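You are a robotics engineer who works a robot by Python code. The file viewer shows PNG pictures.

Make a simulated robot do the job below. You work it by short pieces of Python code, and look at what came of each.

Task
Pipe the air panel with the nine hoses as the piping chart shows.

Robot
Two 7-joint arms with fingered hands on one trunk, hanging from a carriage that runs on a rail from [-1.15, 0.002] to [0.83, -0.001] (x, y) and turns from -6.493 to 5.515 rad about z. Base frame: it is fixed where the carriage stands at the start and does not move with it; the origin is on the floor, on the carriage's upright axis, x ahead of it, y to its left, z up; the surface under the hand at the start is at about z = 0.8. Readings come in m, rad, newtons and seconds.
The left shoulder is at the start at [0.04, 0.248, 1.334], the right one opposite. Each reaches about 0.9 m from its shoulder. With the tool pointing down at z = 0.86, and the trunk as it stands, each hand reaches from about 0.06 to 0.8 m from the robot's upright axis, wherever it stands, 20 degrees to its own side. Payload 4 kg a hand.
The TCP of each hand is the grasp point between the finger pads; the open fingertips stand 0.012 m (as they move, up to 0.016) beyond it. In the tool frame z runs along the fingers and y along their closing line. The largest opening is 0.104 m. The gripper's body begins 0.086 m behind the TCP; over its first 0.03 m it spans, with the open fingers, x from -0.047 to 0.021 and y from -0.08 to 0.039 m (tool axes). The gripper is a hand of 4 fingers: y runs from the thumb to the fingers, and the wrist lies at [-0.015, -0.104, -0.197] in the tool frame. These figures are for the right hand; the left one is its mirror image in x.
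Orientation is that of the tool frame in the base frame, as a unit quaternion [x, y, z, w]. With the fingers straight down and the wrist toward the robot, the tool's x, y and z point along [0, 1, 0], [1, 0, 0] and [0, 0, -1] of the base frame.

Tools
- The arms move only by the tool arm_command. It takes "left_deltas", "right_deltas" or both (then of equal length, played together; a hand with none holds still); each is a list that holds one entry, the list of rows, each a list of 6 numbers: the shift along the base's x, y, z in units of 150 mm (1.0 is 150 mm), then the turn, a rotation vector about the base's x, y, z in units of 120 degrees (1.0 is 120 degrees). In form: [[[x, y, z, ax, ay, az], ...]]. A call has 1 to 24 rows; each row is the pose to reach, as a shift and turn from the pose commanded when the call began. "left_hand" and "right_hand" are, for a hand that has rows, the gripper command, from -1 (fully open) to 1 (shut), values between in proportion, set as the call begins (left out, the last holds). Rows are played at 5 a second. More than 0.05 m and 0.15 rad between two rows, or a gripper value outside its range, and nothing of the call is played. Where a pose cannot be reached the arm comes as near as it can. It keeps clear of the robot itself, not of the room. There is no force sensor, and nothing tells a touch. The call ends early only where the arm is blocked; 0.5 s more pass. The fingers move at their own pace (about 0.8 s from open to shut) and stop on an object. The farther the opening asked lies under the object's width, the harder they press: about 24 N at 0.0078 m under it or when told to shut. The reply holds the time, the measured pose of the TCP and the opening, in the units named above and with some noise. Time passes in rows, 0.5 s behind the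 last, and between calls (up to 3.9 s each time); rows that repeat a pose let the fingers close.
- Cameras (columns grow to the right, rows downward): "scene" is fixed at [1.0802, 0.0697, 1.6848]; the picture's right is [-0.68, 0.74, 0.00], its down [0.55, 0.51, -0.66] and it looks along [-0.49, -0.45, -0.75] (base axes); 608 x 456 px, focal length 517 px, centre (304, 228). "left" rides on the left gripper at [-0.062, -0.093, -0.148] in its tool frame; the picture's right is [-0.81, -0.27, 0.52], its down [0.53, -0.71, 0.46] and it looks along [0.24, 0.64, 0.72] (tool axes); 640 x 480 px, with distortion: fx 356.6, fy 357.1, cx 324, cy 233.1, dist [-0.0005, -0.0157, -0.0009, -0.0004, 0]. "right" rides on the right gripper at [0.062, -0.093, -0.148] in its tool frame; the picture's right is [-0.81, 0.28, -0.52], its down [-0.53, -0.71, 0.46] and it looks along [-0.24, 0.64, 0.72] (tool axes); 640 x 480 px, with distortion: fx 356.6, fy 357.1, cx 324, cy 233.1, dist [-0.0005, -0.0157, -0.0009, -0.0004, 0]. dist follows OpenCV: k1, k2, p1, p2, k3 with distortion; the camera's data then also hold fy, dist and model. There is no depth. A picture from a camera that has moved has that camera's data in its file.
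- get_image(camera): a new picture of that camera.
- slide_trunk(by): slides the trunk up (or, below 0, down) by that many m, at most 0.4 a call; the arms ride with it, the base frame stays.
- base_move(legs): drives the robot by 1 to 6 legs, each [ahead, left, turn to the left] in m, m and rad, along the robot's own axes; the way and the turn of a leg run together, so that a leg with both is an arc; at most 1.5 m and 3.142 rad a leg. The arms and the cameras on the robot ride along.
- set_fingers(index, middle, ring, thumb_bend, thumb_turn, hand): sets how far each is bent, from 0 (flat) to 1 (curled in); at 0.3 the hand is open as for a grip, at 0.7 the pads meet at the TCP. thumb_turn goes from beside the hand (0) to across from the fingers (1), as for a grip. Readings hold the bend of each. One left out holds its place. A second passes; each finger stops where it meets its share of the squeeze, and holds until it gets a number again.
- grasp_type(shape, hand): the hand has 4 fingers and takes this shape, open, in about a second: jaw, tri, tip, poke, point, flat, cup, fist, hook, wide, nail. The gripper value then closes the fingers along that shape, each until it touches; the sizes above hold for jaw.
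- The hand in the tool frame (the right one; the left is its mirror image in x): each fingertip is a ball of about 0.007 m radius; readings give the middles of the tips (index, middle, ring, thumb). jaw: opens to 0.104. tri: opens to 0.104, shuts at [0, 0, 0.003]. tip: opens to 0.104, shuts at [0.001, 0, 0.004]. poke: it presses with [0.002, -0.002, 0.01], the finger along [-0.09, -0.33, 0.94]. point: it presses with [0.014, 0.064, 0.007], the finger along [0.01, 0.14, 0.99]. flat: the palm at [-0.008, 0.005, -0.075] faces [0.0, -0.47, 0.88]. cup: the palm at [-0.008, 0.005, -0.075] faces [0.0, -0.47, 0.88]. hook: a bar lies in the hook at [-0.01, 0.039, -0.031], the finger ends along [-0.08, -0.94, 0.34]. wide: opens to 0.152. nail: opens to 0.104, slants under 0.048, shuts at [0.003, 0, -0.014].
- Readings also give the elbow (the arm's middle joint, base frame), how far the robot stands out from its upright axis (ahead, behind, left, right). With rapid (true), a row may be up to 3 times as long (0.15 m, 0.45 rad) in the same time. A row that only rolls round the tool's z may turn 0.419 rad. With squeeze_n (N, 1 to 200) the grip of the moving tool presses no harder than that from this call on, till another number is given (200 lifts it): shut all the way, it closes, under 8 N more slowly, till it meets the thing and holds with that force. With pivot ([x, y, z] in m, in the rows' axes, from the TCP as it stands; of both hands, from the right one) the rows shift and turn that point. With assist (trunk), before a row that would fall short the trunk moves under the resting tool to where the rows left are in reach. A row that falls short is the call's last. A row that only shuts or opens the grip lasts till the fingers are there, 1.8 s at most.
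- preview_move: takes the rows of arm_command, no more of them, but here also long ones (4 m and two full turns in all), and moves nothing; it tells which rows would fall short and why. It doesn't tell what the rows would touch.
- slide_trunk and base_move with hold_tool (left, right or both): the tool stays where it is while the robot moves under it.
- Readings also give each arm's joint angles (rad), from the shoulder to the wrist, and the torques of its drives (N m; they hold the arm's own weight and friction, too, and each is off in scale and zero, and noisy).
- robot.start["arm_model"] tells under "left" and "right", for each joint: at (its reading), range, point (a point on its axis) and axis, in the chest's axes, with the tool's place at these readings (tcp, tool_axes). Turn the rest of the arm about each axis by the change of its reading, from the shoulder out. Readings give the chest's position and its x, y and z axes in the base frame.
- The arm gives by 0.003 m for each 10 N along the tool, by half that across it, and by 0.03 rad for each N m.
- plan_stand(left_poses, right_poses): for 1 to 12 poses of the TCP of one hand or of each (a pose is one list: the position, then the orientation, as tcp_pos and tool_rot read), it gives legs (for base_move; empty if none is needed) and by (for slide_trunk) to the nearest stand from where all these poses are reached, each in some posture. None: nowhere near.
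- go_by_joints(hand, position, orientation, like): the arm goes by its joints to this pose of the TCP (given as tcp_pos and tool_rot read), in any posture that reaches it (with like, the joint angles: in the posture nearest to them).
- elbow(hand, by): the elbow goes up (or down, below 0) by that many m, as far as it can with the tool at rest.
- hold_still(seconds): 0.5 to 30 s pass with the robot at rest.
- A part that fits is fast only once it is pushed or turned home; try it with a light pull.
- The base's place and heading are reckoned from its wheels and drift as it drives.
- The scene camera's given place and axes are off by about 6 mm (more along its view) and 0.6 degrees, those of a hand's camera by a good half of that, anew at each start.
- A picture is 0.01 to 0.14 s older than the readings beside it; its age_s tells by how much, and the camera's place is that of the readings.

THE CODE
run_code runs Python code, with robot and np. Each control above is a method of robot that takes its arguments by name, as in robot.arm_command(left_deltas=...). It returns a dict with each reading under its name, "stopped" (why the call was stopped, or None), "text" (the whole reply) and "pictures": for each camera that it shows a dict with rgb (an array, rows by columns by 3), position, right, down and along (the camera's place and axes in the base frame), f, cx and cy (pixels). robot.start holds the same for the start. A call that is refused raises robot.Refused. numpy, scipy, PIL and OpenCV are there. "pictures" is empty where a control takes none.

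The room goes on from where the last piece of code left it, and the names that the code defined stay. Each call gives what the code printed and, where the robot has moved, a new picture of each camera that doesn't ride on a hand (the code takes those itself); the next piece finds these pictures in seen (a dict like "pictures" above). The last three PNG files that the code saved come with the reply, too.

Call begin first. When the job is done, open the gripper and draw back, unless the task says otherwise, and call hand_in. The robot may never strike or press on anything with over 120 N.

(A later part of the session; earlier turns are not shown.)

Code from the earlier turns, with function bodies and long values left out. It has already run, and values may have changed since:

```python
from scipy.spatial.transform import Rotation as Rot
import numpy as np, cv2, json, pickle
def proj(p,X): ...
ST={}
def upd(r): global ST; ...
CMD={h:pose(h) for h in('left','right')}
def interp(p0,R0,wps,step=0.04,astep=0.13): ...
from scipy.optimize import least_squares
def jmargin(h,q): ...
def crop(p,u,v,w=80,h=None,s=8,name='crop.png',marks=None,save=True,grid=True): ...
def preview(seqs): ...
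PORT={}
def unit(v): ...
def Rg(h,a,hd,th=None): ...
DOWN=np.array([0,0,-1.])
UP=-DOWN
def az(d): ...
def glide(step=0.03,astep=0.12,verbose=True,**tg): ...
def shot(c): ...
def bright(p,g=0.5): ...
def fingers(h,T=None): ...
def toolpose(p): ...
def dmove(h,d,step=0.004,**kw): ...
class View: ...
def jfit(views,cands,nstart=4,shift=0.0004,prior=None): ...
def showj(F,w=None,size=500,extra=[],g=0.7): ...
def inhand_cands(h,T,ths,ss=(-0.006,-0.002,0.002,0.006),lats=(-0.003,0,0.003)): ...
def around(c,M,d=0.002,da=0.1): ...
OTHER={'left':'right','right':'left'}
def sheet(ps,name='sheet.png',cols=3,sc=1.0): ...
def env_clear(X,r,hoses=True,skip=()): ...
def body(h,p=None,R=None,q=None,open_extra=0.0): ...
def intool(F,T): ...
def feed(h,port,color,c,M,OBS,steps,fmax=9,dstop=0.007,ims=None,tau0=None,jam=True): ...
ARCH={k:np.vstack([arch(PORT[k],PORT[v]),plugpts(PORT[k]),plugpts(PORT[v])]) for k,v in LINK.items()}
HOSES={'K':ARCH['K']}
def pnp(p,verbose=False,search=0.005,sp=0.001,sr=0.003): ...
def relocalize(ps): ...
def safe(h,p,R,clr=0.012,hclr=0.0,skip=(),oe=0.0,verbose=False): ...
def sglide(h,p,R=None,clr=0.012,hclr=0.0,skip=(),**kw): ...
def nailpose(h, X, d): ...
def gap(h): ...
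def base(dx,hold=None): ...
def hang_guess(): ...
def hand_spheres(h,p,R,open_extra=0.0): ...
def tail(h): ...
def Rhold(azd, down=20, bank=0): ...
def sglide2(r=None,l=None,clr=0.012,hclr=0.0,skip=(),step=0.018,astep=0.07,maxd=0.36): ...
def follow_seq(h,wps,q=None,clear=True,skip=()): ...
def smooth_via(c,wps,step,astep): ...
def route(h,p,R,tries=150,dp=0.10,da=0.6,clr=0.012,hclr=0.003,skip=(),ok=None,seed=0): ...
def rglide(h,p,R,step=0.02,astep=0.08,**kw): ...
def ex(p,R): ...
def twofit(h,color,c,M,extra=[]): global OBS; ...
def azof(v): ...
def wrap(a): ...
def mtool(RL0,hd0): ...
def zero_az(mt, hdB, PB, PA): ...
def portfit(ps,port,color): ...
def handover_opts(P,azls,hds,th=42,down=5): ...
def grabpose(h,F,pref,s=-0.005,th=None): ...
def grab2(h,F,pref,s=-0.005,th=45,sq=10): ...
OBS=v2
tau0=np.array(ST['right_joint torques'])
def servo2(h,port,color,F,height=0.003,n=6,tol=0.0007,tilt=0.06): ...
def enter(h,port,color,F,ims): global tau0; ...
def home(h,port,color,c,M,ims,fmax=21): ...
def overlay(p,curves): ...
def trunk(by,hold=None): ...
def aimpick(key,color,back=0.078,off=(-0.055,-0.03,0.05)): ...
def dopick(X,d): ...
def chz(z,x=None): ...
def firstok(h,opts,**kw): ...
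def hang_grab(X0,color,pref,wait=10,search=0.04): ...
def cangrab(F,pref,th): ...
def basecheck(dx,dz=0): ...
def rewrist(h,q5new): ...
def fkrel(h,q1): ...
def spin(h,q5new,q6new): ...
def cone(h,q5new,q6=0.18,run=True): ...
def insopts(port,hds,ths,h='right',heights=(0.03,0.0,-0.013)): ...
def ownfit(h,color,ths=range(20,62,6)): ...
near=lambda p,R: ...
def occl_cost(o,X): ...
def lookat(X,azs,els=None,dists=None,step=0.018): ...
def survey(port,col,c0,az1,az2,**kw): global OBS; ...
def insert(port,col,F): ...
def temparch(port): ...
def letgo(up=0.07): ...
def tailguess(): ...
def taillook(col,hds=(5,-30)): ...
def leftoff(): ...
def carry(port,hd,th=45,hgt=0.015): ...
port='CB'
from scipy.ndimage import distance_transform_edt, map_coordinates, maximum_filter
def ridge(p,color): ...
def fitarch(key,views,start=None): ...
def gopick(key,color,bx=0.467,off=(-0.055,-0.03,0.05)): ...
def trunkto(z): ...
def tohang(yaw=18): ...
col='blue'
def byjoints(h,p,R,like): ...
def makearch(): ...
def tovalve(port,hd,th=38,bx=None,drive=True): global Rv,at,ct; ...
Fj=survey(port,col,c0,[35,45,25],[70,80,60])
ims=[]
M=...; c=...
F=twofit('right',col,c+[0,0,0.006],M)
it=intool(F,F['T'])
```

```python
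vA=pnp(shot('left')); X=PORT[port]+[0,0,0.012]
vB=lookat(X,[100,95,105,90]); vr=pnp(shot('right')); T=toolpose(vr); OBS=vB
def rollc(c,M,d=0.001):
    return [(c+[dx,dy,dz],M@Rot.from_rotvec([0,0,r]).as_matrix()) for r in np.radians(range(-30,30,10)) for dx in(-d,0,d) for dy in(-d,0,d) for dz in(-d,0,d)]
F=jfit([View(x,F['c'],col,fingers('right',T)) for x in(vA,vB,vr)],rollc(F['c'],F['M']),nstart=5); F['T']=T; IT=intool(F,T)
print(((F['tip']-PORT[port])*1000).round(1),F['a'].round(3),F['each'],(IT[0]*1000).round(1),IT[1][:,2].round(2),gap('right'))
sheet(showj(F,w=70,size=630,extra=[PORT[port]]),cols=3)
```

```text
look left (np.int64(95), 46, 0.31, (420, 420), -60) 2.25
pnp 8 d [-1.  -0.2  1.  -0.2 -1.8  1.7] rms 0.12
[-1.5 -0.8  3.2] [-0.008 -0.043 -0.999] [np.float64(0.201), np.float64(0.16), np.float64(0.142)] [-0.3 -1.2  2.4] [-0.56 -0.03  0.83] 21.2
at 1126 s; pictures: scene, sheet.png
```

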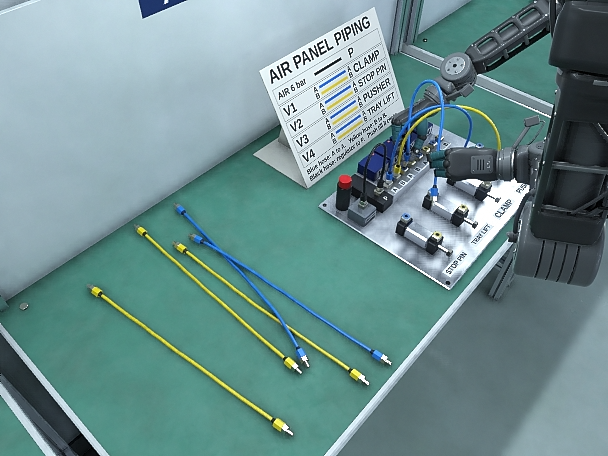

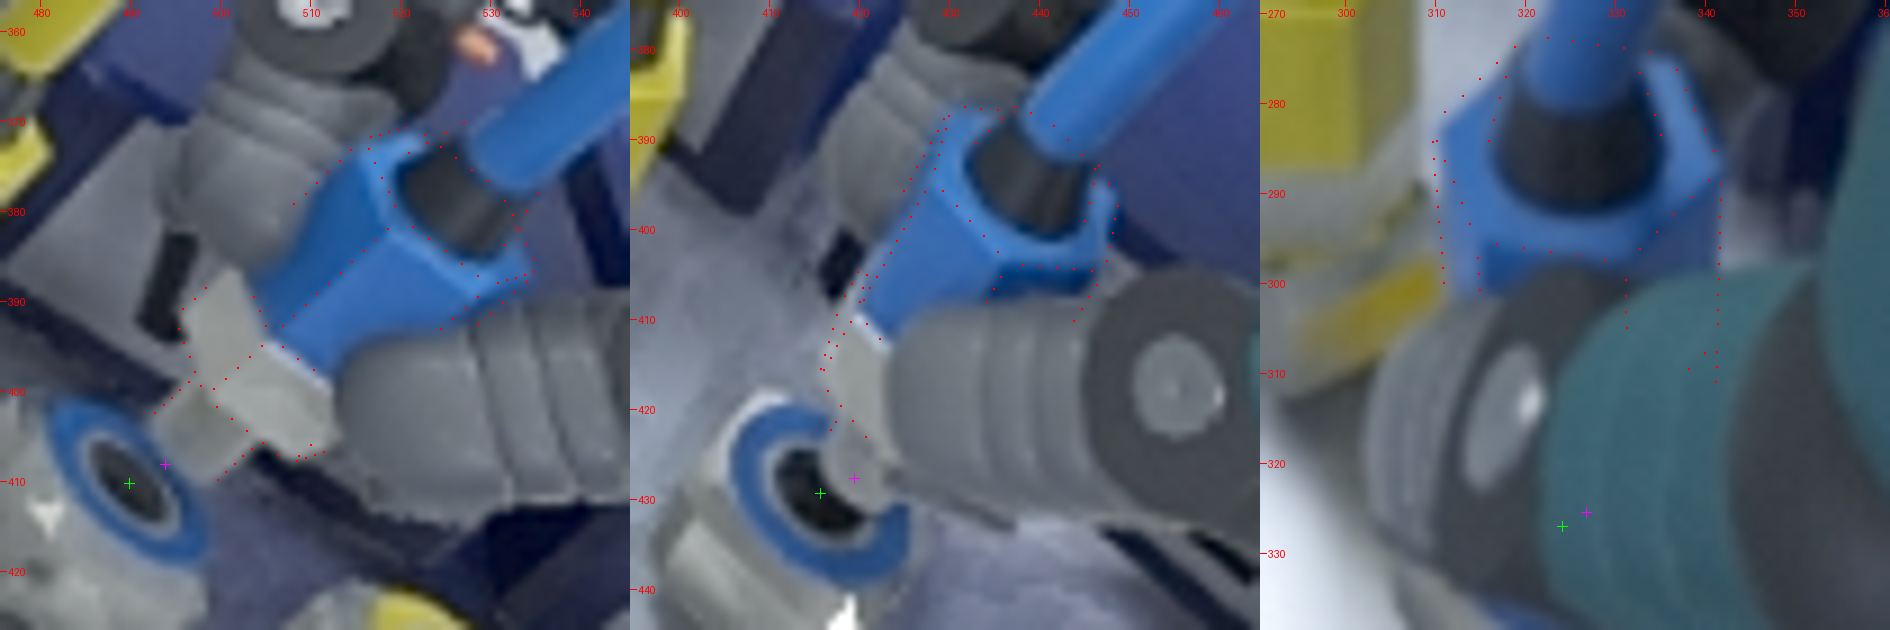

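```python
ITP=IT
def twofit(h,color,c,M,extra=[]):
    global OBS
    vl=pnp(shot(OTHER[h])); vr=pnp(shot(h)); T=toolpose(vr); OBS=vl; pr=None; cands=around(c,M,0.0015,0.07)
    if ITP is not None:
        cp=T[0]+T[1].apply(ITP[0]); Mp=T[1].as_matrix()@ITP[1]; cands+=around(cp,Mp,0.0007,0.03)
        def pr(c_,M_):
            e=np.linalg.norm(c_-cp)/0.001; ea=np.linalg.norm(M_[:,2]-Mp[:,2])/0.025
            return 0.004*np.log1p(e*e)+0.004*np.log1p(ea*ea)
    F=jfit([View(x,c,color,fingers(h,T)) for x in[vl,vr]+extra],cands,nstart=4,prior=pr); F['T']=T; return F
OBS=lookat(X,[62,55,70]); F2=twofit('right',col,F['c'],F['M']); print(((F2['tip']-PORT[port])*1000).round(1),F2['a'].round(3),F2['each'])
c,M,ok=insert(port,col,F2)
```

```text
look left (np.int64(62), 30, 0.34, (500, 400), -60) 1.57
pnp 8 d [-0.9  0.2 -0.3 -0.4 -0.4  0.9] rms 0.07
[-1.2 -1.1  2.9] [ 0.003 -0.05  -0.999] [np.float64(0.211), np.float64(0.148)]
aligned [0.2 0.3 5.9] [-0.001 -0.001 -1.   ]
servo [-0.  -0.1  4.5] [-0.001 -0.004 -1.   ] [0.203 0.145] in tool [-0.3 -1.2  2.8] [-0.56 -0.01  0.83] 21.0
nom 2.0 depth 1.9 lat -0.4 a [-0.01  0.03 -1.  ] F [ 0.5  0.1 -0.3] gap 21.0 sc 0.20
nom 4.0 depth 3.7 lat 0.3 a [ 0.02  0.08 -1.  ] F [ 1.  -0.2  2. ] gap 21.7 sc 0.18
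nom 7.0 depth 4.9 lat 0.6 a [-0.07 -0.02 -1.  ] F [-0.5  0.2  6.5] gap 20.4 sc 0.20
nom 10.0 depth 7.1 lat 0.8 a [-0.07  0.03 -1.  ] F [ 0.6 -0.4  5.5] gap 20.4 sc 0.20
home depth 7.6 a [-0.05  0.05 -1.  ] F [-0.2  1.3 11.4] gap 19.3 sc 0.20
home depth 9.3 a [-0.04  0.1  -0.99] F [-1.   1.8 16.6] gap 18.6 sc 0.20
home depth 11.5 a [-0.01  0.04 -1.  ] F [-2.1  1.1 17.3] gap 20.2 sc 0.19
home depth 13.6 a [-0.    0.02 -1.  ] F [-2.3  1.2 17.3] gap 19.3 sc 0.16
pull [ 3.  -3.2 -7.6] depth 12.5
holds True
at 1140 s; pictures: scene, sheet.png
```

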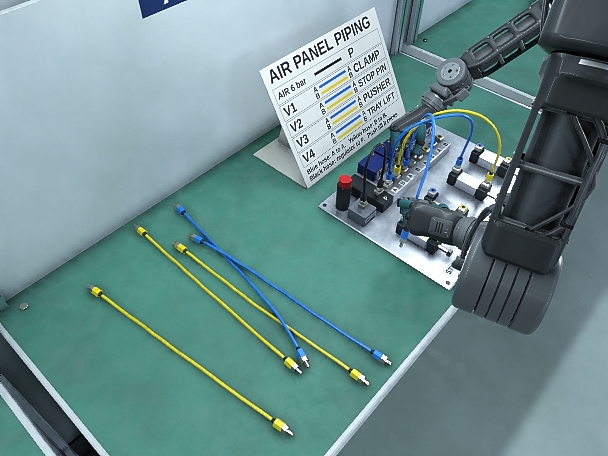

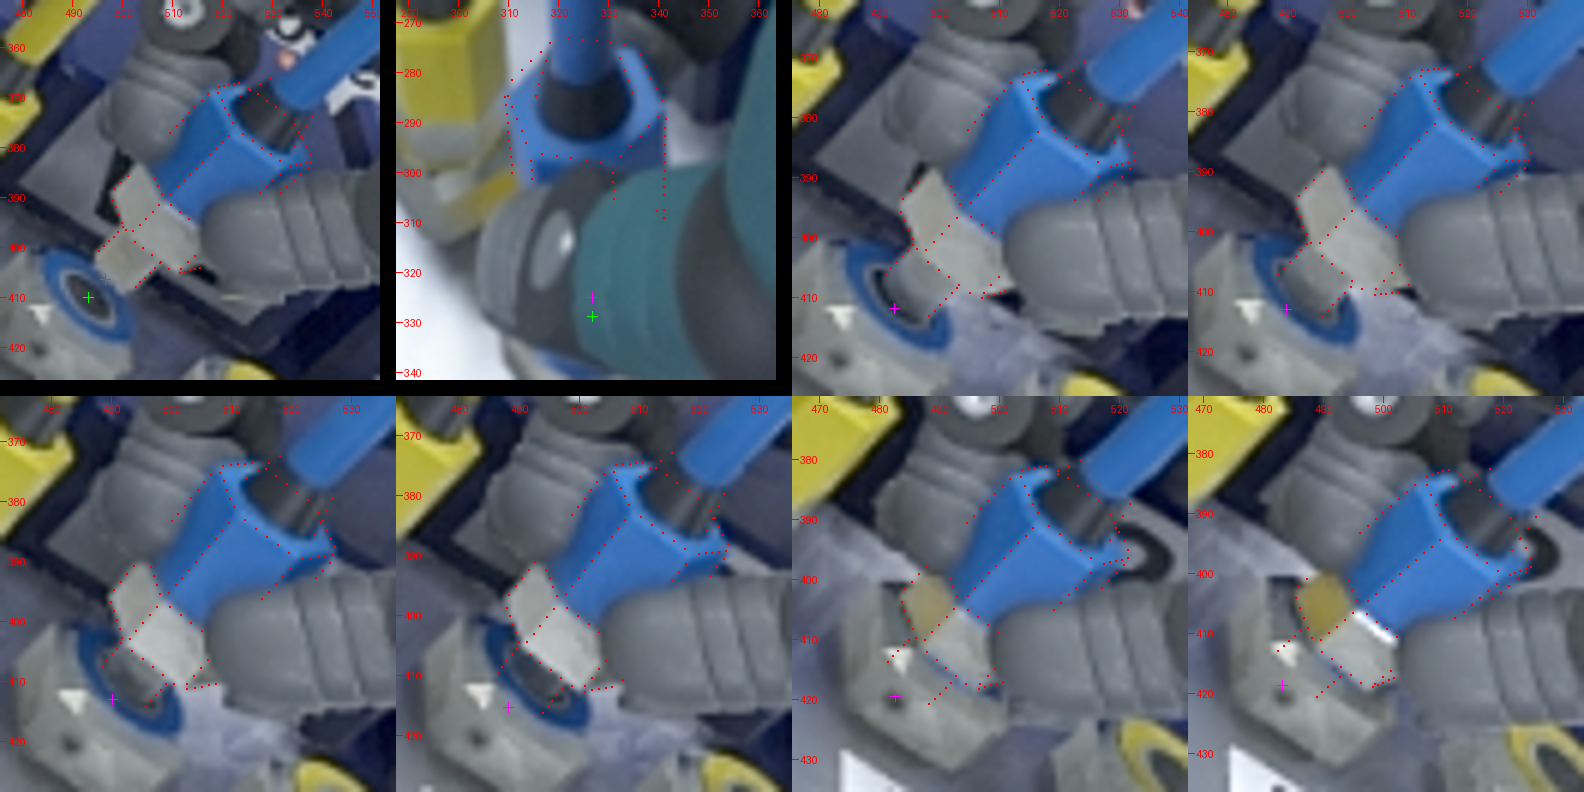

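```python
def survey(port,col,c0,az1,az2,**kw):
    global OBS,ITP
    X=PORT[port]+[0,0,0.015]
    v1=lookat(X,az1,**kw); v2=lookat(X,az2,**kw); vr=pnp(shot('right'),verbose=True); T=toolpose(vr); OBS=v2
    V=[View(x,c0,col,fingers('right',T)) for x in(v1,v2,vr)]
    F=jfit(V,inhand_cands('right',T,range(18,62,8)),nstart=3)
    V=[View(x,F['c'],col,fingers('right',T)) for x in(v1,v2,vr)]
    F=jfit(V,rollc(F['c'],F['M']),nstart=4); it=ITP=intool(F,T)
    print(((F['tip']-PORT[port])*1000).round(1),F['a'].round(3),np.round(F['each'],3),'in tool',(it[0]*1000).round(1),it[1][:,2].round(2),gap('right'),gap('left'))
    sheet(showj(F,w=80,size=560,extra=[PORT[port]])+[v1,v2,vr]); return F
letgo(0.10); ITP=None
rglide('left',[0.39,-0.21,1.04],Rhold(192,5),step=0.018,astep=0.08,hclr=0.005,dp=0.03,da=0.3)
temparch('V2A'); Fa=taillook(col)
```

```text
route left 0 [0.043 0.097 0.242 0.687] [-0.01  1.04 -1.48  1.83  1.05  0.95  0.91]
route right 21 [0.148 0.008 0.03  0.261] [-0.3   0.6  -1.03  2.15 -0.44 -0.59  1.6 ]
route right 0 [0.159 0.032 0.027 0.35 ] [-0.8   0.2  -0.9   1.94 -1.57 -0.7   2.45]
locate [ 0.4222 -0.2099  0.9729] [ 0.255 -0.026 -0.967] corner az 30 col [0.71, 0.55] res 0.0 [np.float64(0.105), np.float64(0.107)]
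[-0.771, 0.22, -0.935, 1.939, -1.55, -0.737, 2.449]
at 1160 s; pictures: scene, sheet.png
```

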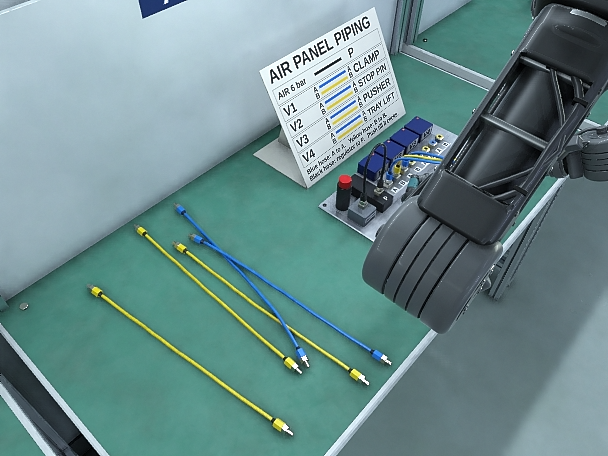

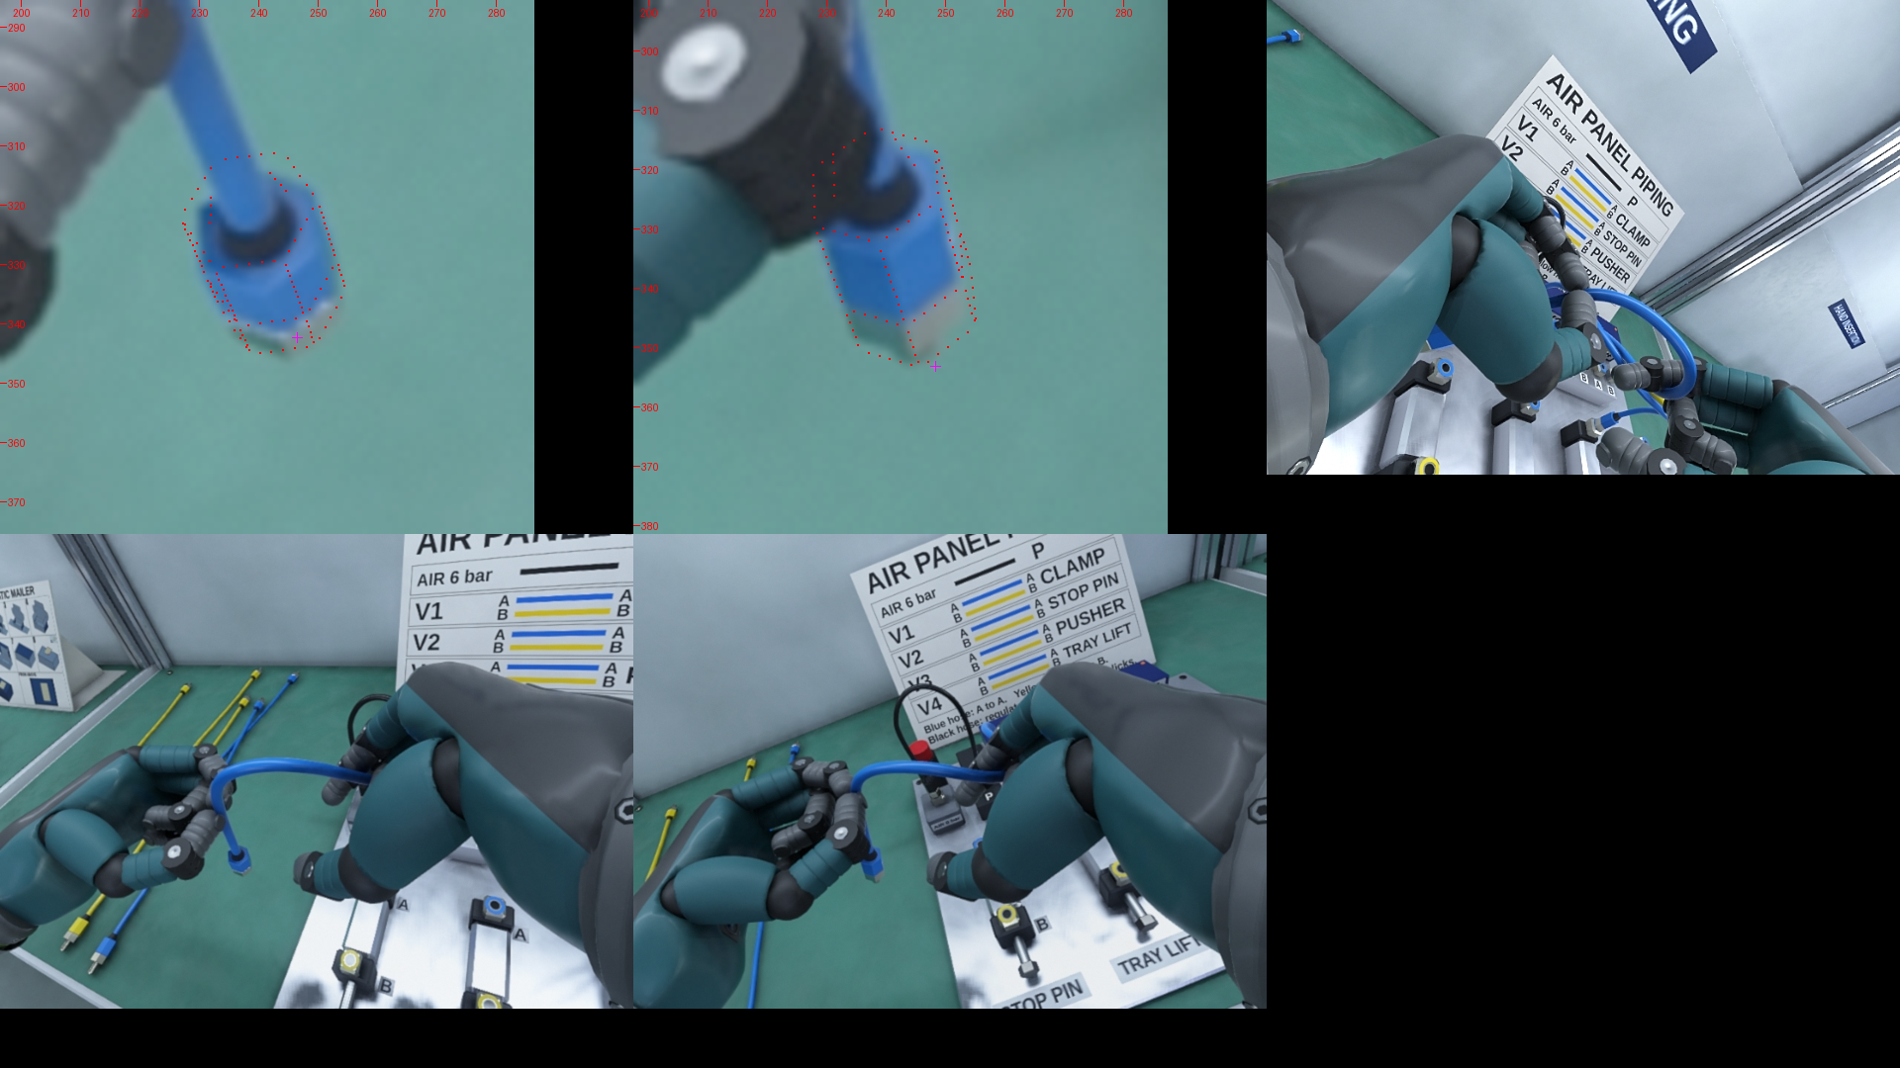

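```python
a=shot('left'); b=shot('right'); s=shot('scene')
sheet([crop(bright(a,0.7),400,370,280,220,3,save=False),crop(bright(s,0.8),420,170,140,110,6,save=False),overlay(a,[HOSES['tmp'],HOSES['V1A'],HOSES['V1B']]),overlay(b,[HOSES['tmp'],HOSES['V1A'],HOSES['V1B']])],cols=2)
print(CMD['right'][0],CMD['left'][0],gap('left'))
```

```text
[ 0.3491 -0.1694  1.0249] [ 0.39 -0.21  1.04] 16.4
at 1160 s; pictures: sheet.png
```

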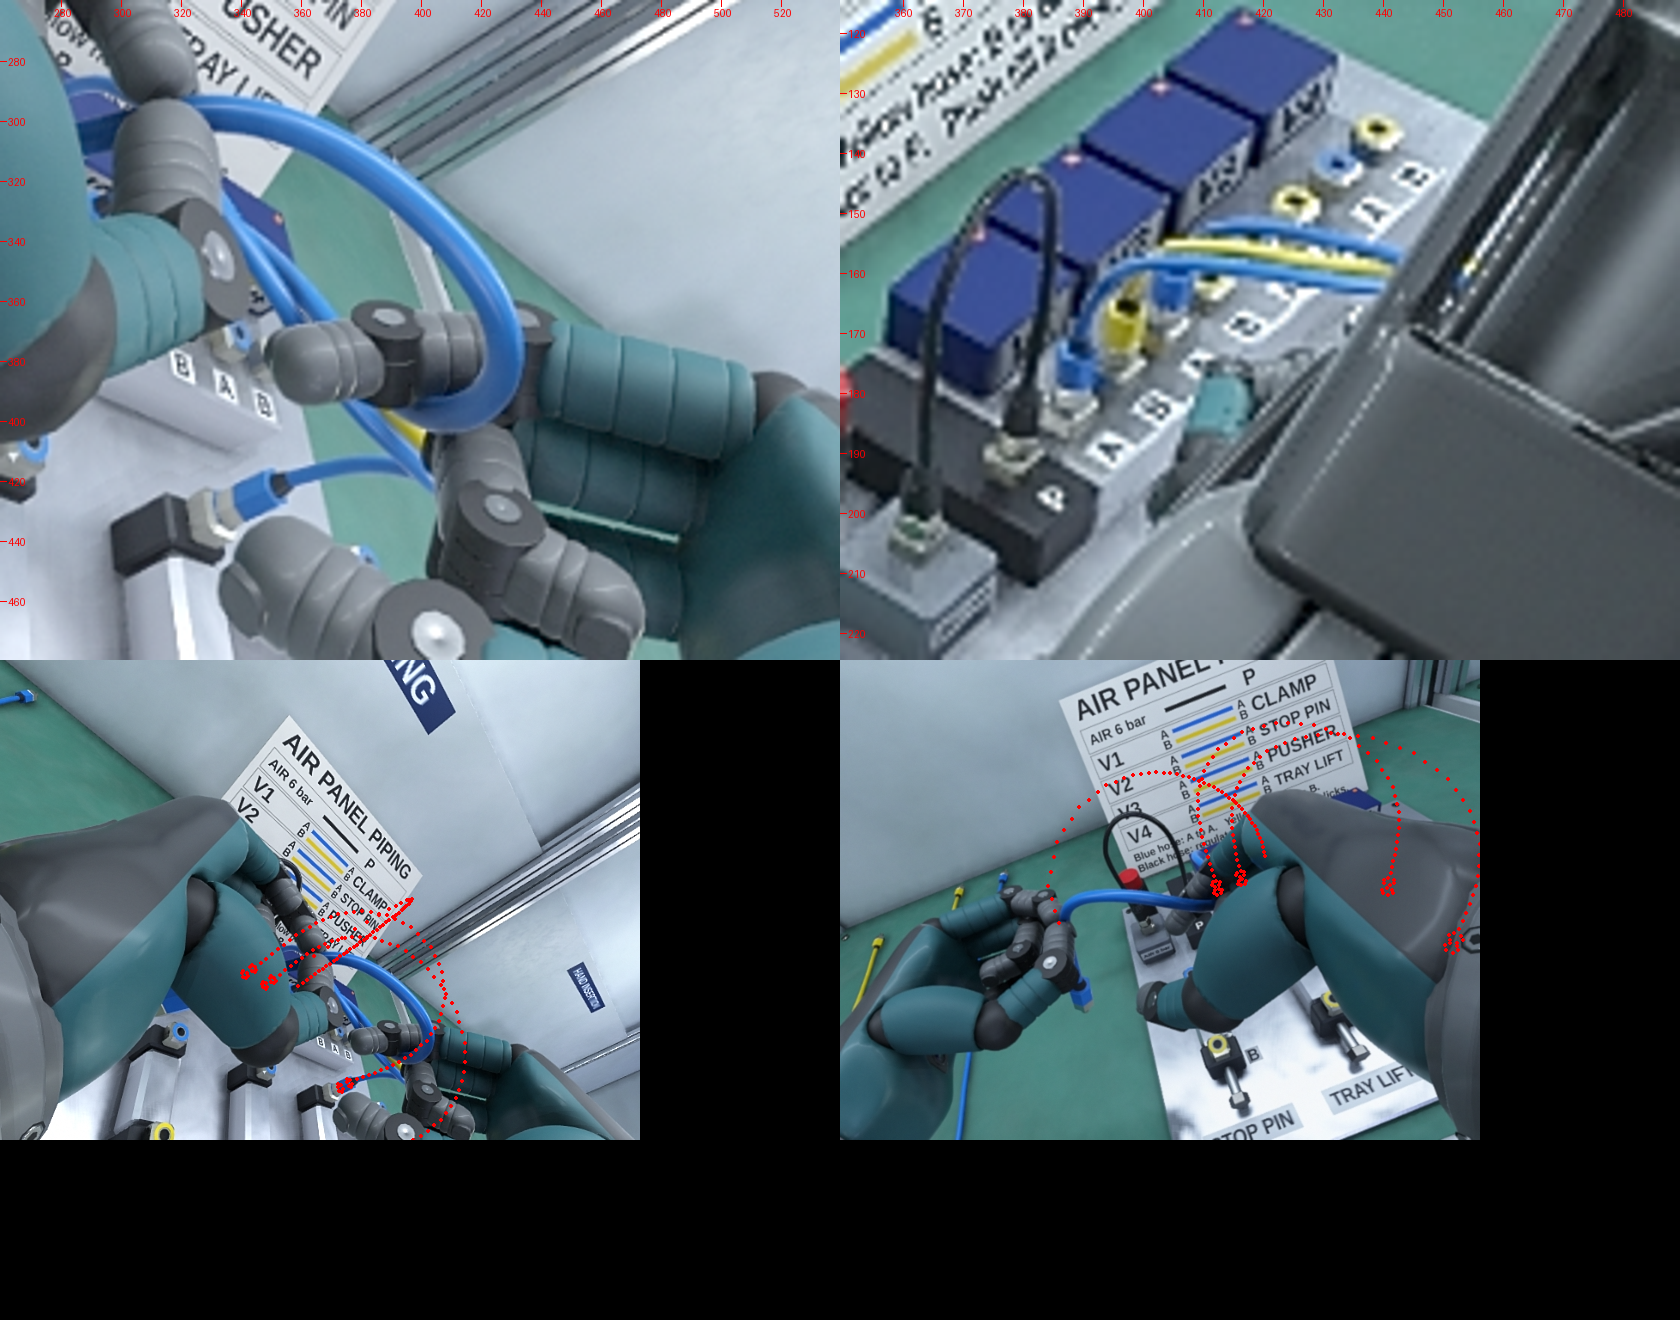

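```python
t,R=CMD['right']; ims=[]
for d in([-0.015,-0.04,0.025],[-0.04,-0.075,0.06]):
    print(safe('right',t+d,R)); glide(right=(t+np.array(d),R),step=0.01,verbose=False); ims+=[shot('left'),shot('right'),shot('scene')]
sheet(ims); print(gap('left'))
```

```text
(np.True_, array([0.184, 0.038, 0.027]))
(np.True_, array([0.222, 0.018, 0.069]))
16.0
at 1164 s; pictures: scene, sheet.png
```

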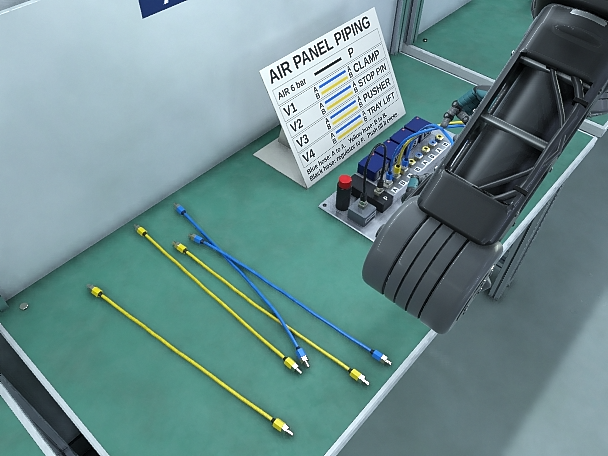

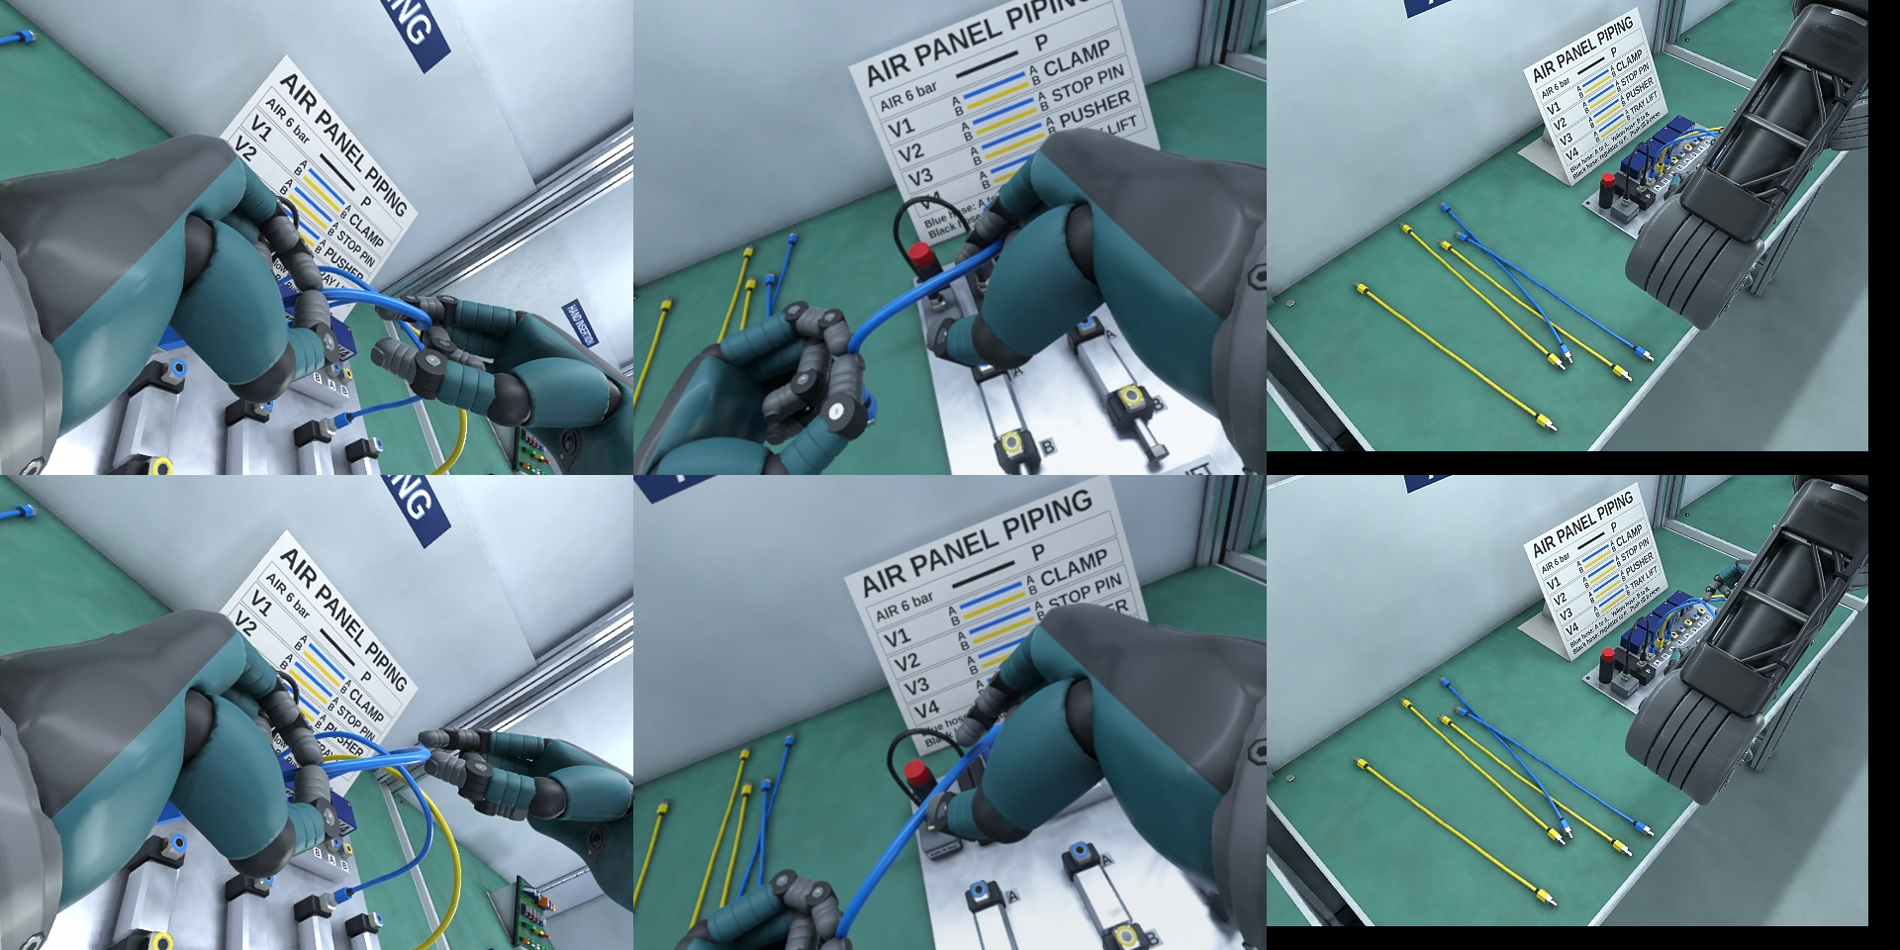

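```python
t,R=CMD['right']; d=R.apply([0,0.008,-0.06])+[0,0,0.05]
print(safe('right',t+d,R)); glide(right=(t+d,R),step=0.012,verbose=False); upd(robot.hold_still(seconds=1))
a=shot('left'); b=shot('right'); s=shot('scene')
sheet([overlay(x,[HOSES['tmp'],HOSES['V1A'],HOSES['V1B']]) for x in(a,b,s)]); print(gap('left'),CMD['right'][0])
```

```text
(False, 'ik')
PREVIEW FAIL right hand would fall short: row 12, 13 (row 12: joint 4 at its end (1 is at the shoulder); short by 0.005 m and 0.0 rad; the last pose is in reach with the trunk moved by 0.05 m; with assist the robot looks for a place from which the rows are in reach)
right fingertips at the last pose, as now bent (base frame): [[0.258, -0.25, 1.172], [0.233, -0.204, 1.198], [0.22, -0.193, 1.192], [0.281, -0.209, 1.173]]
Traceback (most recent call last):
  File "code173", line 2, in <module>
    print(safe('right',t+d,R)); glide(right=(t+d,R),step=0.012,verbose=False); upd(robot.hold_still(seconds=1))
                                ~~~~~^^^^^^^^^^^^^^^^^^^^^^^^^^^^^^^^^^^^^^^^
  File "code32", line 11, in glide
    return go({h:smooth(*CMD[h],*v,n) for h,v in tg.items()},verbose=verbose)
  File "code9", line 12, in go
    print('PREVIEW FAIL',t); raise RuntimeError('preview')
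                             ^^^^^^^^^^^^^^^^^^^^^^^^^^^^^
RuntimeError: preview
at 1164 s; pictures: scene
```

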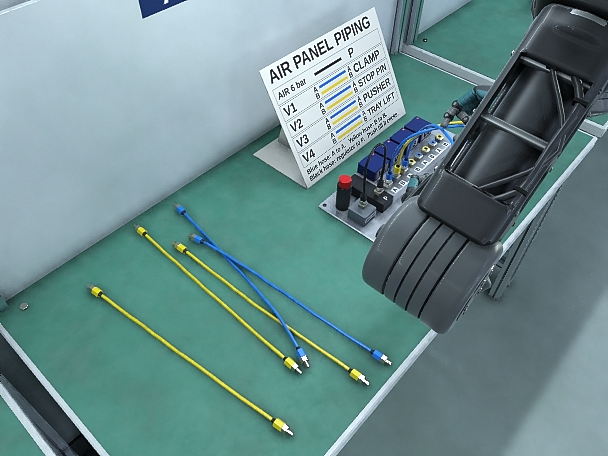

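```python
d=R.apply([0,0.008,-0.04])+[0,-0.01,0.045]
print(safe('right',t+d,R)); glide(right=(t+d,R),step=0.012,verbose=False); upd(robot.hold_still(seconds=1))
a=shot('left'); b=shot('right'); s=shot('scene')
sheet([overlay(x,[HOSES['tmp'],HOSES['V1A'],HOSES['V1B']]) for x in(a,b,s)]); print(gap('left'),CMD['right'][0])
```

```text
(np.True_, array([0.257, 0.047, 0.103]))
16.0 [ 0.2785 -0.246   1.1556]
at 1168 s; pictures: scene, sheet.png
```

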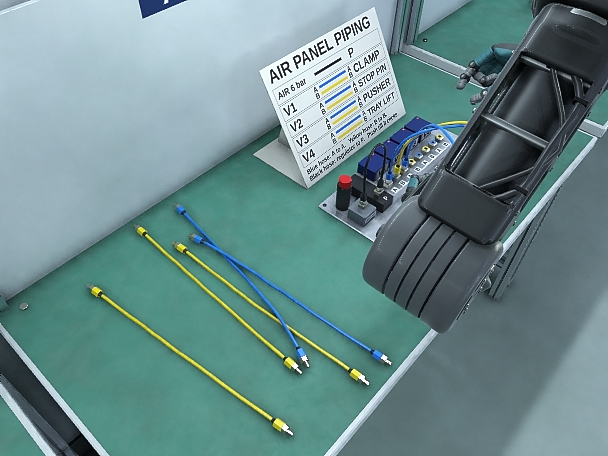

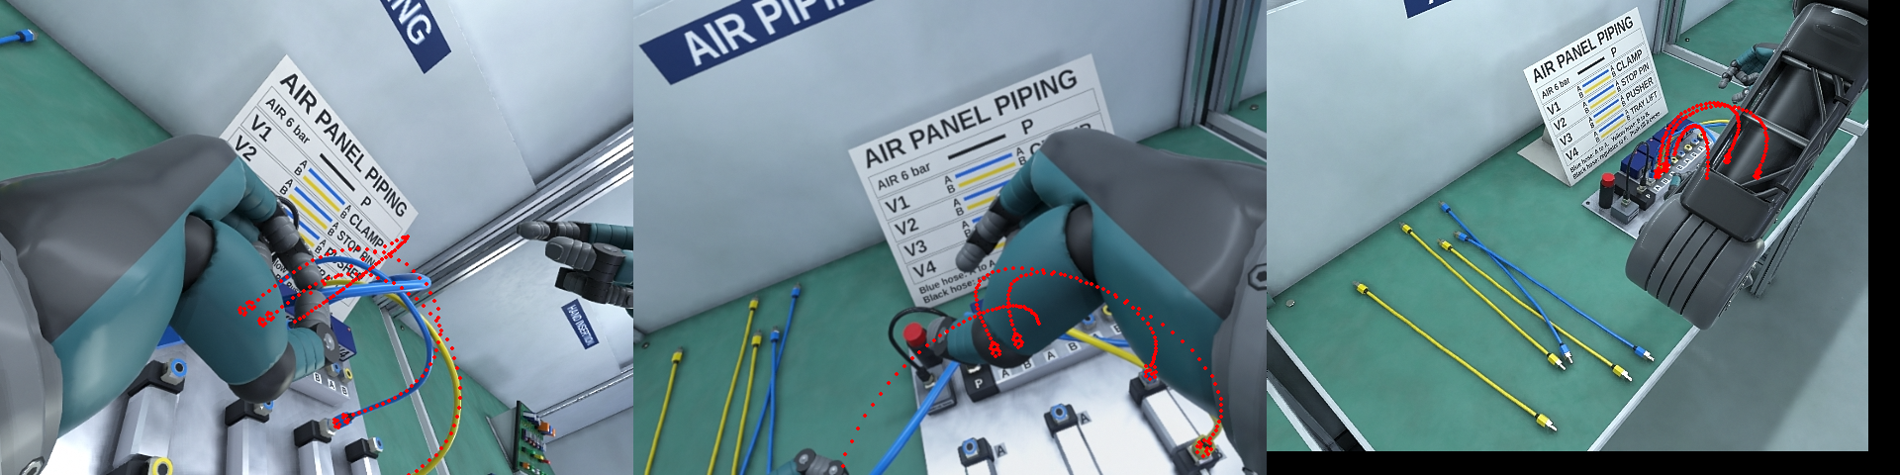

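```python
HOSES.pop('tmp',None)
sglide('right',[0.24,-0.27,1.18],Rg('right',DOWN,az(-10),50),step=0.02)
rglide('left',[0.34,-0.19,1.05],Rhold(180,5),step=0.015,astep=0.08,hclr=0.005,dp=0.03,da=0.3); upd(robot.hold_still(seconds=1))
def fitarch(key,views,color=None,wide=1.0):
    color=color or ('blue' if key.endswith('A') else 'yellow'); H0=ARCH[key]; n=49; H=H0[:n]; s=np.linspace(0,1,n); u=unit(np.r_[(H[-1]-H[0])[:2],0]); w=np.cross(UP,u)
    hz=np.sin(np.pi*s); DT=[ridge(p,color) for p in views]
    def mk(x): return H+np.outer(hz*x[0]+np.sin(2*np.pi*s)*x[1],w)+np.outer(hz*x[2]+np.sin(2*np.pi*s)*x[3],u)+np.outer(hz**2*x[4]+np.sin(2*np.pi*s)*x[5],UP)
    L0=np.linalg.norm(np.diff(H,axis=0),axis=1).sum()
    def rs(x):
        Y=mk(x*1e-3); out=[]
        for p,D in zip(views,DT):
            z=(Y-p['position'])@p['along']; uv=proj(p,Y); ins=(z>0.03)&(uv[:,0]>1)&(uv[:,0]<D.shape[1]-2)&(uv[:,1]>1)&(uv[:,1]<D.shape[0]-2)
            d=map_coordinates(D,[np.clip(uv[:,1],0,D.shape[0]-1),np.clip(uv[:,0],0,D.shape[1]-1)],order=1)*np.abs(z)/p['f']*1000
            out.append(np.where(ins,np.minimum(d,12),5.0))
        return np.r_[np.concatenate(out),x/np.array([12,12,12,6,8,6])/wide,np.full(4,(np.linalg.norm(np.diff(Y,axis=0),axis=1).sum()-L0+0.006)*200)]
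    rng=np.random.default_rng(0); X0=rng.normal(size=(400,6))*np.array([16,12,12,4,8,5])*wide; X0[0]=0
    sc=[np.sum(np.log1p((rs(x)/4)**2)) for x in X0]; best=None
    for i in np.argsort(sc)[:10]:
        r=least_squares(rs,X0[i],loss='cauchy',f_scale=3,x_scale=5)
        if best is None or r.cost<best.cost: best=r
    HOSES[key]=np.vstack([mk(best.x*1e-3),H0[n:]]); print(key,best.x.round(0),round(best.cost))
temparch('V2A'); ARCH['tmp']=HOSES['tmp']
a=shot('left'); b=shot('right'); s=shot('scene')
sheet([a,b,crop(s,440,150,200,150,3,save=False)]+[overlay(x,[HOSES['tmp'],HOSES['V1A'],HOSES['V1B']]) for x in(a,b,s)]); print(gap('left'))
```

```text
Traceback (most recent call last):
  File "code175", line 2, in <module>
    sglide('right',[0.24,-0.27,1.18],Rg('right',DOWN,az(-10),50),step=0.02)
    ~~~~~~^^^^^^^^^^^^^^^^^^^^^^^^^^^^^^^^^^^^^^^^^^^^^^^^^^^^^^^^^^^^^^^^^
  File "code86", line 51, in sglide
    if not ok: raise RuntimeError(f'unsafe {h} {m}')
               ^^^^^^^^^^^^^^^^^^^^^^^^^^^^^^^^^^^^^
RuntimeError: unsafe right ik
at 1168 s; pictures: none, as the robot has not moved
```

```python
rglide('right',[0.25,-0.33,1.18],Rg('right',DOWN,az(-5),50),step=0.02)
rglide('left',[0.34,-0.19,1.05],Rhold(180,5),step=0.015,astep=0.08,hclr=0.005,dp=0.03,da=0.3); upd(robot.hold_still(seconds=1))
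def fitarch(key,views,color=None,wide=1.0):
    color=color or ('blue' if key.endswith('A') else 'yellow'); H0=ARCH[key]; n=49; H=H0[:n]; s=np.linspace(0,1,n); u=unit(np.r_[(H[-1]-H[0])[:2],0]); w=np.cross(UP,u)
    hz=np.sin(np.pi*s); DT=[ridge(p,color) for p in views]
    def mk(x): return H+np.outer(hz*x[0]+np.sin(2*np.pi*s)*x[1],w)+np.outer(hz*x[2]+np.sin(2*np.pi*s)*x[3],u)+np.outer(hz**2*x[4]+np.sin(2*np.pi*s)*x[5],UP)
    L0=np.linalg.norm(np.diff(H,axis=0),axis=1).sum()
    def rs(x):
        Y=mk(x*1e-3); out=[]
        for p,D in zip(views,DT):
            z=(Y-p['position'])@p['along']; uv=proj(p,Y); ins=(z>0.03)&(uv[:,0]>1)&(uv[:,0]<D.shape[1]-2)&(uv[:,1]>1)&(uv[:,1]<D.shape[0]-2)
            d=map_coordinates(D,[np.clip(uv[:,1],0,D.shape[0]-1),np.clip(uv[:,0],0,D.shape[1]-1)],order=1)*np.abs(z)/p['f']*1000
            out.append(np.where(ins,np.minimum(d,12),5.0))
        return np.r_[np.concatenate(out),x/np.array([12,12,12,6,8,6])/wide,np.full(4,(np.linalg.norm(np.diff(Y,axis=0),axis=1).sum()-L0+0.006)*200)]
    rng=np.random.default_rng(0); X0=rng.normal(size=(400,6))*np.array([16,12,12,4,8,5])*wide; X0[0]=0
    sc=[np.sum(np.log1p((rs(x)/4)**2)) for x in X0]; best=None
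    for i in np.argsort(sc)[:10]:
        r=least_squares(rs,X0[i],loss='cauchy',f_scale=3,x_scale=5)
        if best is None or r.cost<best.cost: best=r
    HOSES[key]=np.vstack([mk(best.x*1e-3),H0[n:]]); print(key,best.x.round(0),round(best.cost))
temparch('V2A'); ARCH['tmp']=HOSES['tmp']
a=shot('left'); b=shot('right'); s=shot('scene')
sheet([a,b,crop(s,440,150,200,150,3,save=False)]+[overlay(x,[HOSES['tmp'],HOSES['V1A'],HOSES['V1B']]) for x in(a,b,s)]); print(gap('left'))
```

```text
Traceback (most recent call last):
  File "code176", line 1, in <module>
    rglide('right',[0.25,-0.33,1.18],Rg('right',DOWN,az(-5),50),step=0.02)
    ~~~~~~^^^^^^^^^^^^^^^^^^^^^^^^^^^^^^^^^^^^^^^^^^^^^^^^^^^^^^^^^^^^^^^^
  File "code101", line 26, in rglide
    for w in route(h,p,R,**kw): glide(**{h:w},step=step,astep=astep,verbose=False)
             ~~~~~^^^^^^^^^^^^
  File "code101", line 24, in route
    raise RuntimeError('no route')
RuntimeError: no route
at 1168 s; pictures: none, as the robot has not moved
```

```python
print(ST['right_joint angles'],jmargin('right',np.array(ST['right_joint angles'])).round(3))
def route(h,p,R,tries=150,dp=0.10,da=0.6,clr=0.012,hclr=0.003,skip=(),ok=None,seed=0,best=1):
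    rng=np.random.default_rng(seed); p=np.array(p,float); p0,R0=CMD[h]; rv=(R*R0.inv()).as_rotvec()
    jm=min(0.035,jmargin(h,np.array(ST[h+'_joint angles'])).min()-0.015); hclr=min(hclr,env_clear(*body(h),skip=skip)[1].min()-0.003); why={}
    for k in range(tries):
        if k==0: wps=[(p,R)]
        else:
            t=rng.uniform(0.2,0.8); s=min(1,0.3+k/40)
            wps=[(p0+t*(p-p0)+s*rng.uniform(-dp,dp,3),Rot.from_rotvec(s*rng.uniform(-da,da,3))*Rot.from_rotvec(rv*rng.uniform(0.1,0.9))*R0),(p,R)]
        if ok and not all(ok(*w) for w in wps): r='ok'
        else:
            f=follow_seq(h,wps,skip=skip)
            r='ik' if f is None else 'env' if f[1][0]<clr else 'hose' if f[1][1]<hclr else 'pair' if f[1][2]<0.01 else 'joint' if f[1][3]<jm else None
        if r is None:
            if preview({h:interp(*CMD[h],wps,0.03,0.12)})[0]: print('route',h,k,f[1].round(3),f[0].round(2)); return wps
            r='preview'
        why[r]=why.get(r,0)+1
    raise RuntimeError(f'no route {why}')
rglide('right',[0.25,-0.33,1.18],Rg('right',DOWN,az(-5),50),step=0.02)
rglide('left',[0.34,-0.19,1.05],Rhold(180,5),step=0.015,astep=0.08,hclr=0.005,dp=0.03,da=0.3); upd(robot.hold_still(seconds=1))
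def fitarch(key,views,color=None,wide=1.0):
    color=color or ('blue' if key.endswith('A') else 'yellow'); H0=ARCH[key]; n=49; H=H0[:n]; s=np.linspace(0,1,n); u=unit(np.r_[(H[-1]-H[0])[:2],0]); w=np.cross(UP,u)
    hz=np.sin(np.pi*s); DT=[ridge(p,color) for p in views]
    def mk(x): return H+np.outer(hz*x[0]+np.sin(2*np.pi*s)*x[1],w)+np.outer(hz*x[2]+np.sin(2*np.pi*s)*x[3],u)+np.outer(hz**2*x[4]+np.sin(2*np.pi*s)*x[5],UP)
    L0=np.linalg.norm(np.diff(H,axis=0),axis=1).sum()
    def rs(x):
        Y=mk(x*1e-3); out=[]
        for p,D in zip(views,DT):
            z=(Y-p['position'])@p['along']; uv=proj(p,Y); ins=(z>0.03)&(uv[:,0]>1)&(uv[:,0]<D.shape[1]-2)&(uv[:,1]>1)&(uv[:,1]<D.shape[0]-2)
            d=map_coordinates(D,[np.clip(uv[:,1],0,D.shape[0]-1),np.clip(uv[:,0],0,D.shape[1]-1)],order=1)*np.abs(z)/p['f']*1000
            out.append(np.where(ins,np.minimum(d,12),5.0))
        return np.r_[np.concatenate(out),x/np.array([12,12,12,6,8,6])/wide,np.full(4,(np.linalg.norm(np.diff(Y,axis=0),axis=1).sum()-L0+0.006)*200)]
    rng=np.random.default_rng(0); X0=rng.normal(size=(400,6))*np.array([16,12,12,4,8,5])*wide; X0[0]=0
    sc=[np.sum(np.log1p((rs(x)/4)**2)) for x in X0]; best=None
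    for i in np.argsort(sc)[:10]:
        r=least_squares(rs,X0[i],loss='cauchy',f_scale=3,x_scale=5)
        if best is None or r.cost<best.cost: best=r
    HOSES[key]=np.vstack([mk(best.x*1e-3),H0[n:]]); print(key,best.x.round(0),round(best.cost))
temparch('V2A'); ARCH['tmp']=HOSES['tmp']
a=shot('left'); b=shot('right'); s=shot('scene')
sheet([a,b,crop(s,440,150,200,150,3,save=False)]+[overlay(x,[HOSES['tmp'],HOSES['V1A'],HOSES['V1B']]) for x in(a,b,s)]); print(gap('left'))
```

```text
[-0.792, 0.34, -0.834, 2.452, -1.026, -0.813, 1.873] [0.36  0.741 1.732 0.061 1.836 1.194 1.129]
Traceback (most recent call last):
  File "code177", line 19, in <module>
    rglide('right',[0.25,-0.33,1.18],Rg('right',DOWN,az(-5),50),step=0.02)
    ~~~~~~^^^^^^^^^^^^^^^^^^^^^^^^^^^^^^^^^^^^^^^^^^^^^^^^^^^^^^^^^^^^^^^^
  File "code101", line 26, in rglide
    for w in route(h,p,R,**kw): glide(**{h:w},step=step,astep=astep,verbose=False)
             ~~~~~^^^^^^^^^^^^
  File "code177", line 18, in route
    raise RuntimeError(f'no route {why}')
RuntimeError: no route {'ik': 92, 'joint': 57, 'hose': 1}
at 1168 s; pictures: none, as the robot has not moved
```

```python
trunk(0.05,'both'); print(CMD['left'][0],CMD['right'][0],gap('left'))
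rglide('right',[0.25,-0.31,1.17],Rg('right',DOWN,az(-10),50),step=0.02)
rglide('left',[0.34,-0.19,1.05],Rhold(180,5),step=0.015,astep=0.08,hclr=0.005,dp=0.03,da=0.3); upd(robot.hold_still(seconds=1))
def fitarch(key,views,color=None,wide=1.0):
    color=color or ('blue' if key.endswith('A') else 'yellow'); H0=ARCH[key]; n=49; H=H0[:n]; s=np.linspace(0,1,n); u=unit(np.r_[(H[-1]-H[0])[:2],0]); w=np.cross(UP,u)
    hz=np.sin(np.pi*s); DT=[ridge(p,color) for p in views]
    def mk(x): return H+np.outer(hz*x[0]+np.sin(2*np.pi*s)*x[1],w)+np.outer(hz*x[2]+np.sin(2*np.pi*s)*x[3],u)+np.outer(hz**2*x[4]+np.sin(2*np.pi*s)*x[5],UP)
    L0=np.linalg.norm(np.diff(H,axis=0),axis=1).sum()
    def rs(x):
        Y=mk(x*1e-3); out=[]
        for p,D in zip(views,DT):
            z=(Y-p['position'])@p['along']; uv=proj(p,Y); ins=(z>0.03)&(uv[:,0]>1)&(uv[:,0]<D.shape[1]-2)&(uv[:,1]>1)&(uv[:,1]<D.shape[0]-2)
            d=map_coordinates(D,[np.clip(uv[:,1],0,D.shape[0]-1),np.clip(uv[:,0],0,D.shape[1]-1)],order=1)*np.abs(z)/p['f']*1000
            out.append(np.where(ins,np.minimum(d,12),5.0))
        return np.r_[np.concatenate(out),x/np.array([12,12,12,6,8,6])/wide,np.full(4,(np.linalg.norm(np.diff(Y,axis=0),axis=1).sum()-L0+0.006)*200)]
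    rng=np.random.default_rng(0); X0=rng.normal(size=(400,6))*np.array([16,12,12,4,8,5])*wide; X0[0]=0
    sc=[np.sum(np.log1p((rs(x)/4)**2)) for x in X0]; best=None
    for i in np.argsort(sc)[:10]:
        r=least_squares(rs,X0[i],loss='cauchy',f_scale=3,x_scale=5)
        if best is None or r.cost<best.cost: best=r
    HOSES[key]=np.vstack([mk(best.x*1e-3),H0[n:]]); print(key,best.x.round(0),round(best.cost))
temparch('V2A'); ARCH['tmp']=HOSES['tmp']
a=shot('left'); b=shot('right'); s=shot('scene')
sheet([a,b,crop(s,440,150,200,150,3,save=False)]+[overlay(x,[HOSES['tmp'],HOSES['V1A'],HOSES['V1B']]) for x in(a,b,s)]); print(gap('left'))
```

```text
trunk [0.2723, -0.0004, 1.5497] None
[ 0.3911 -0.211   1.0382] [ 0.2805 -0.2449  1.1547] 16.0
route right 0 [0.297 0.099 0.16  0.132] [-0.39  0.72 -0.7   2.38 -0.26 -0.66  1.69]
route left 0 [0.077 0.141 0.155 0.845] [ 0.11  0.91 -1.59  1.67  0.88  0.87  1.03]
15.9
at 1174 s; pictures: scene, sheet.png
```

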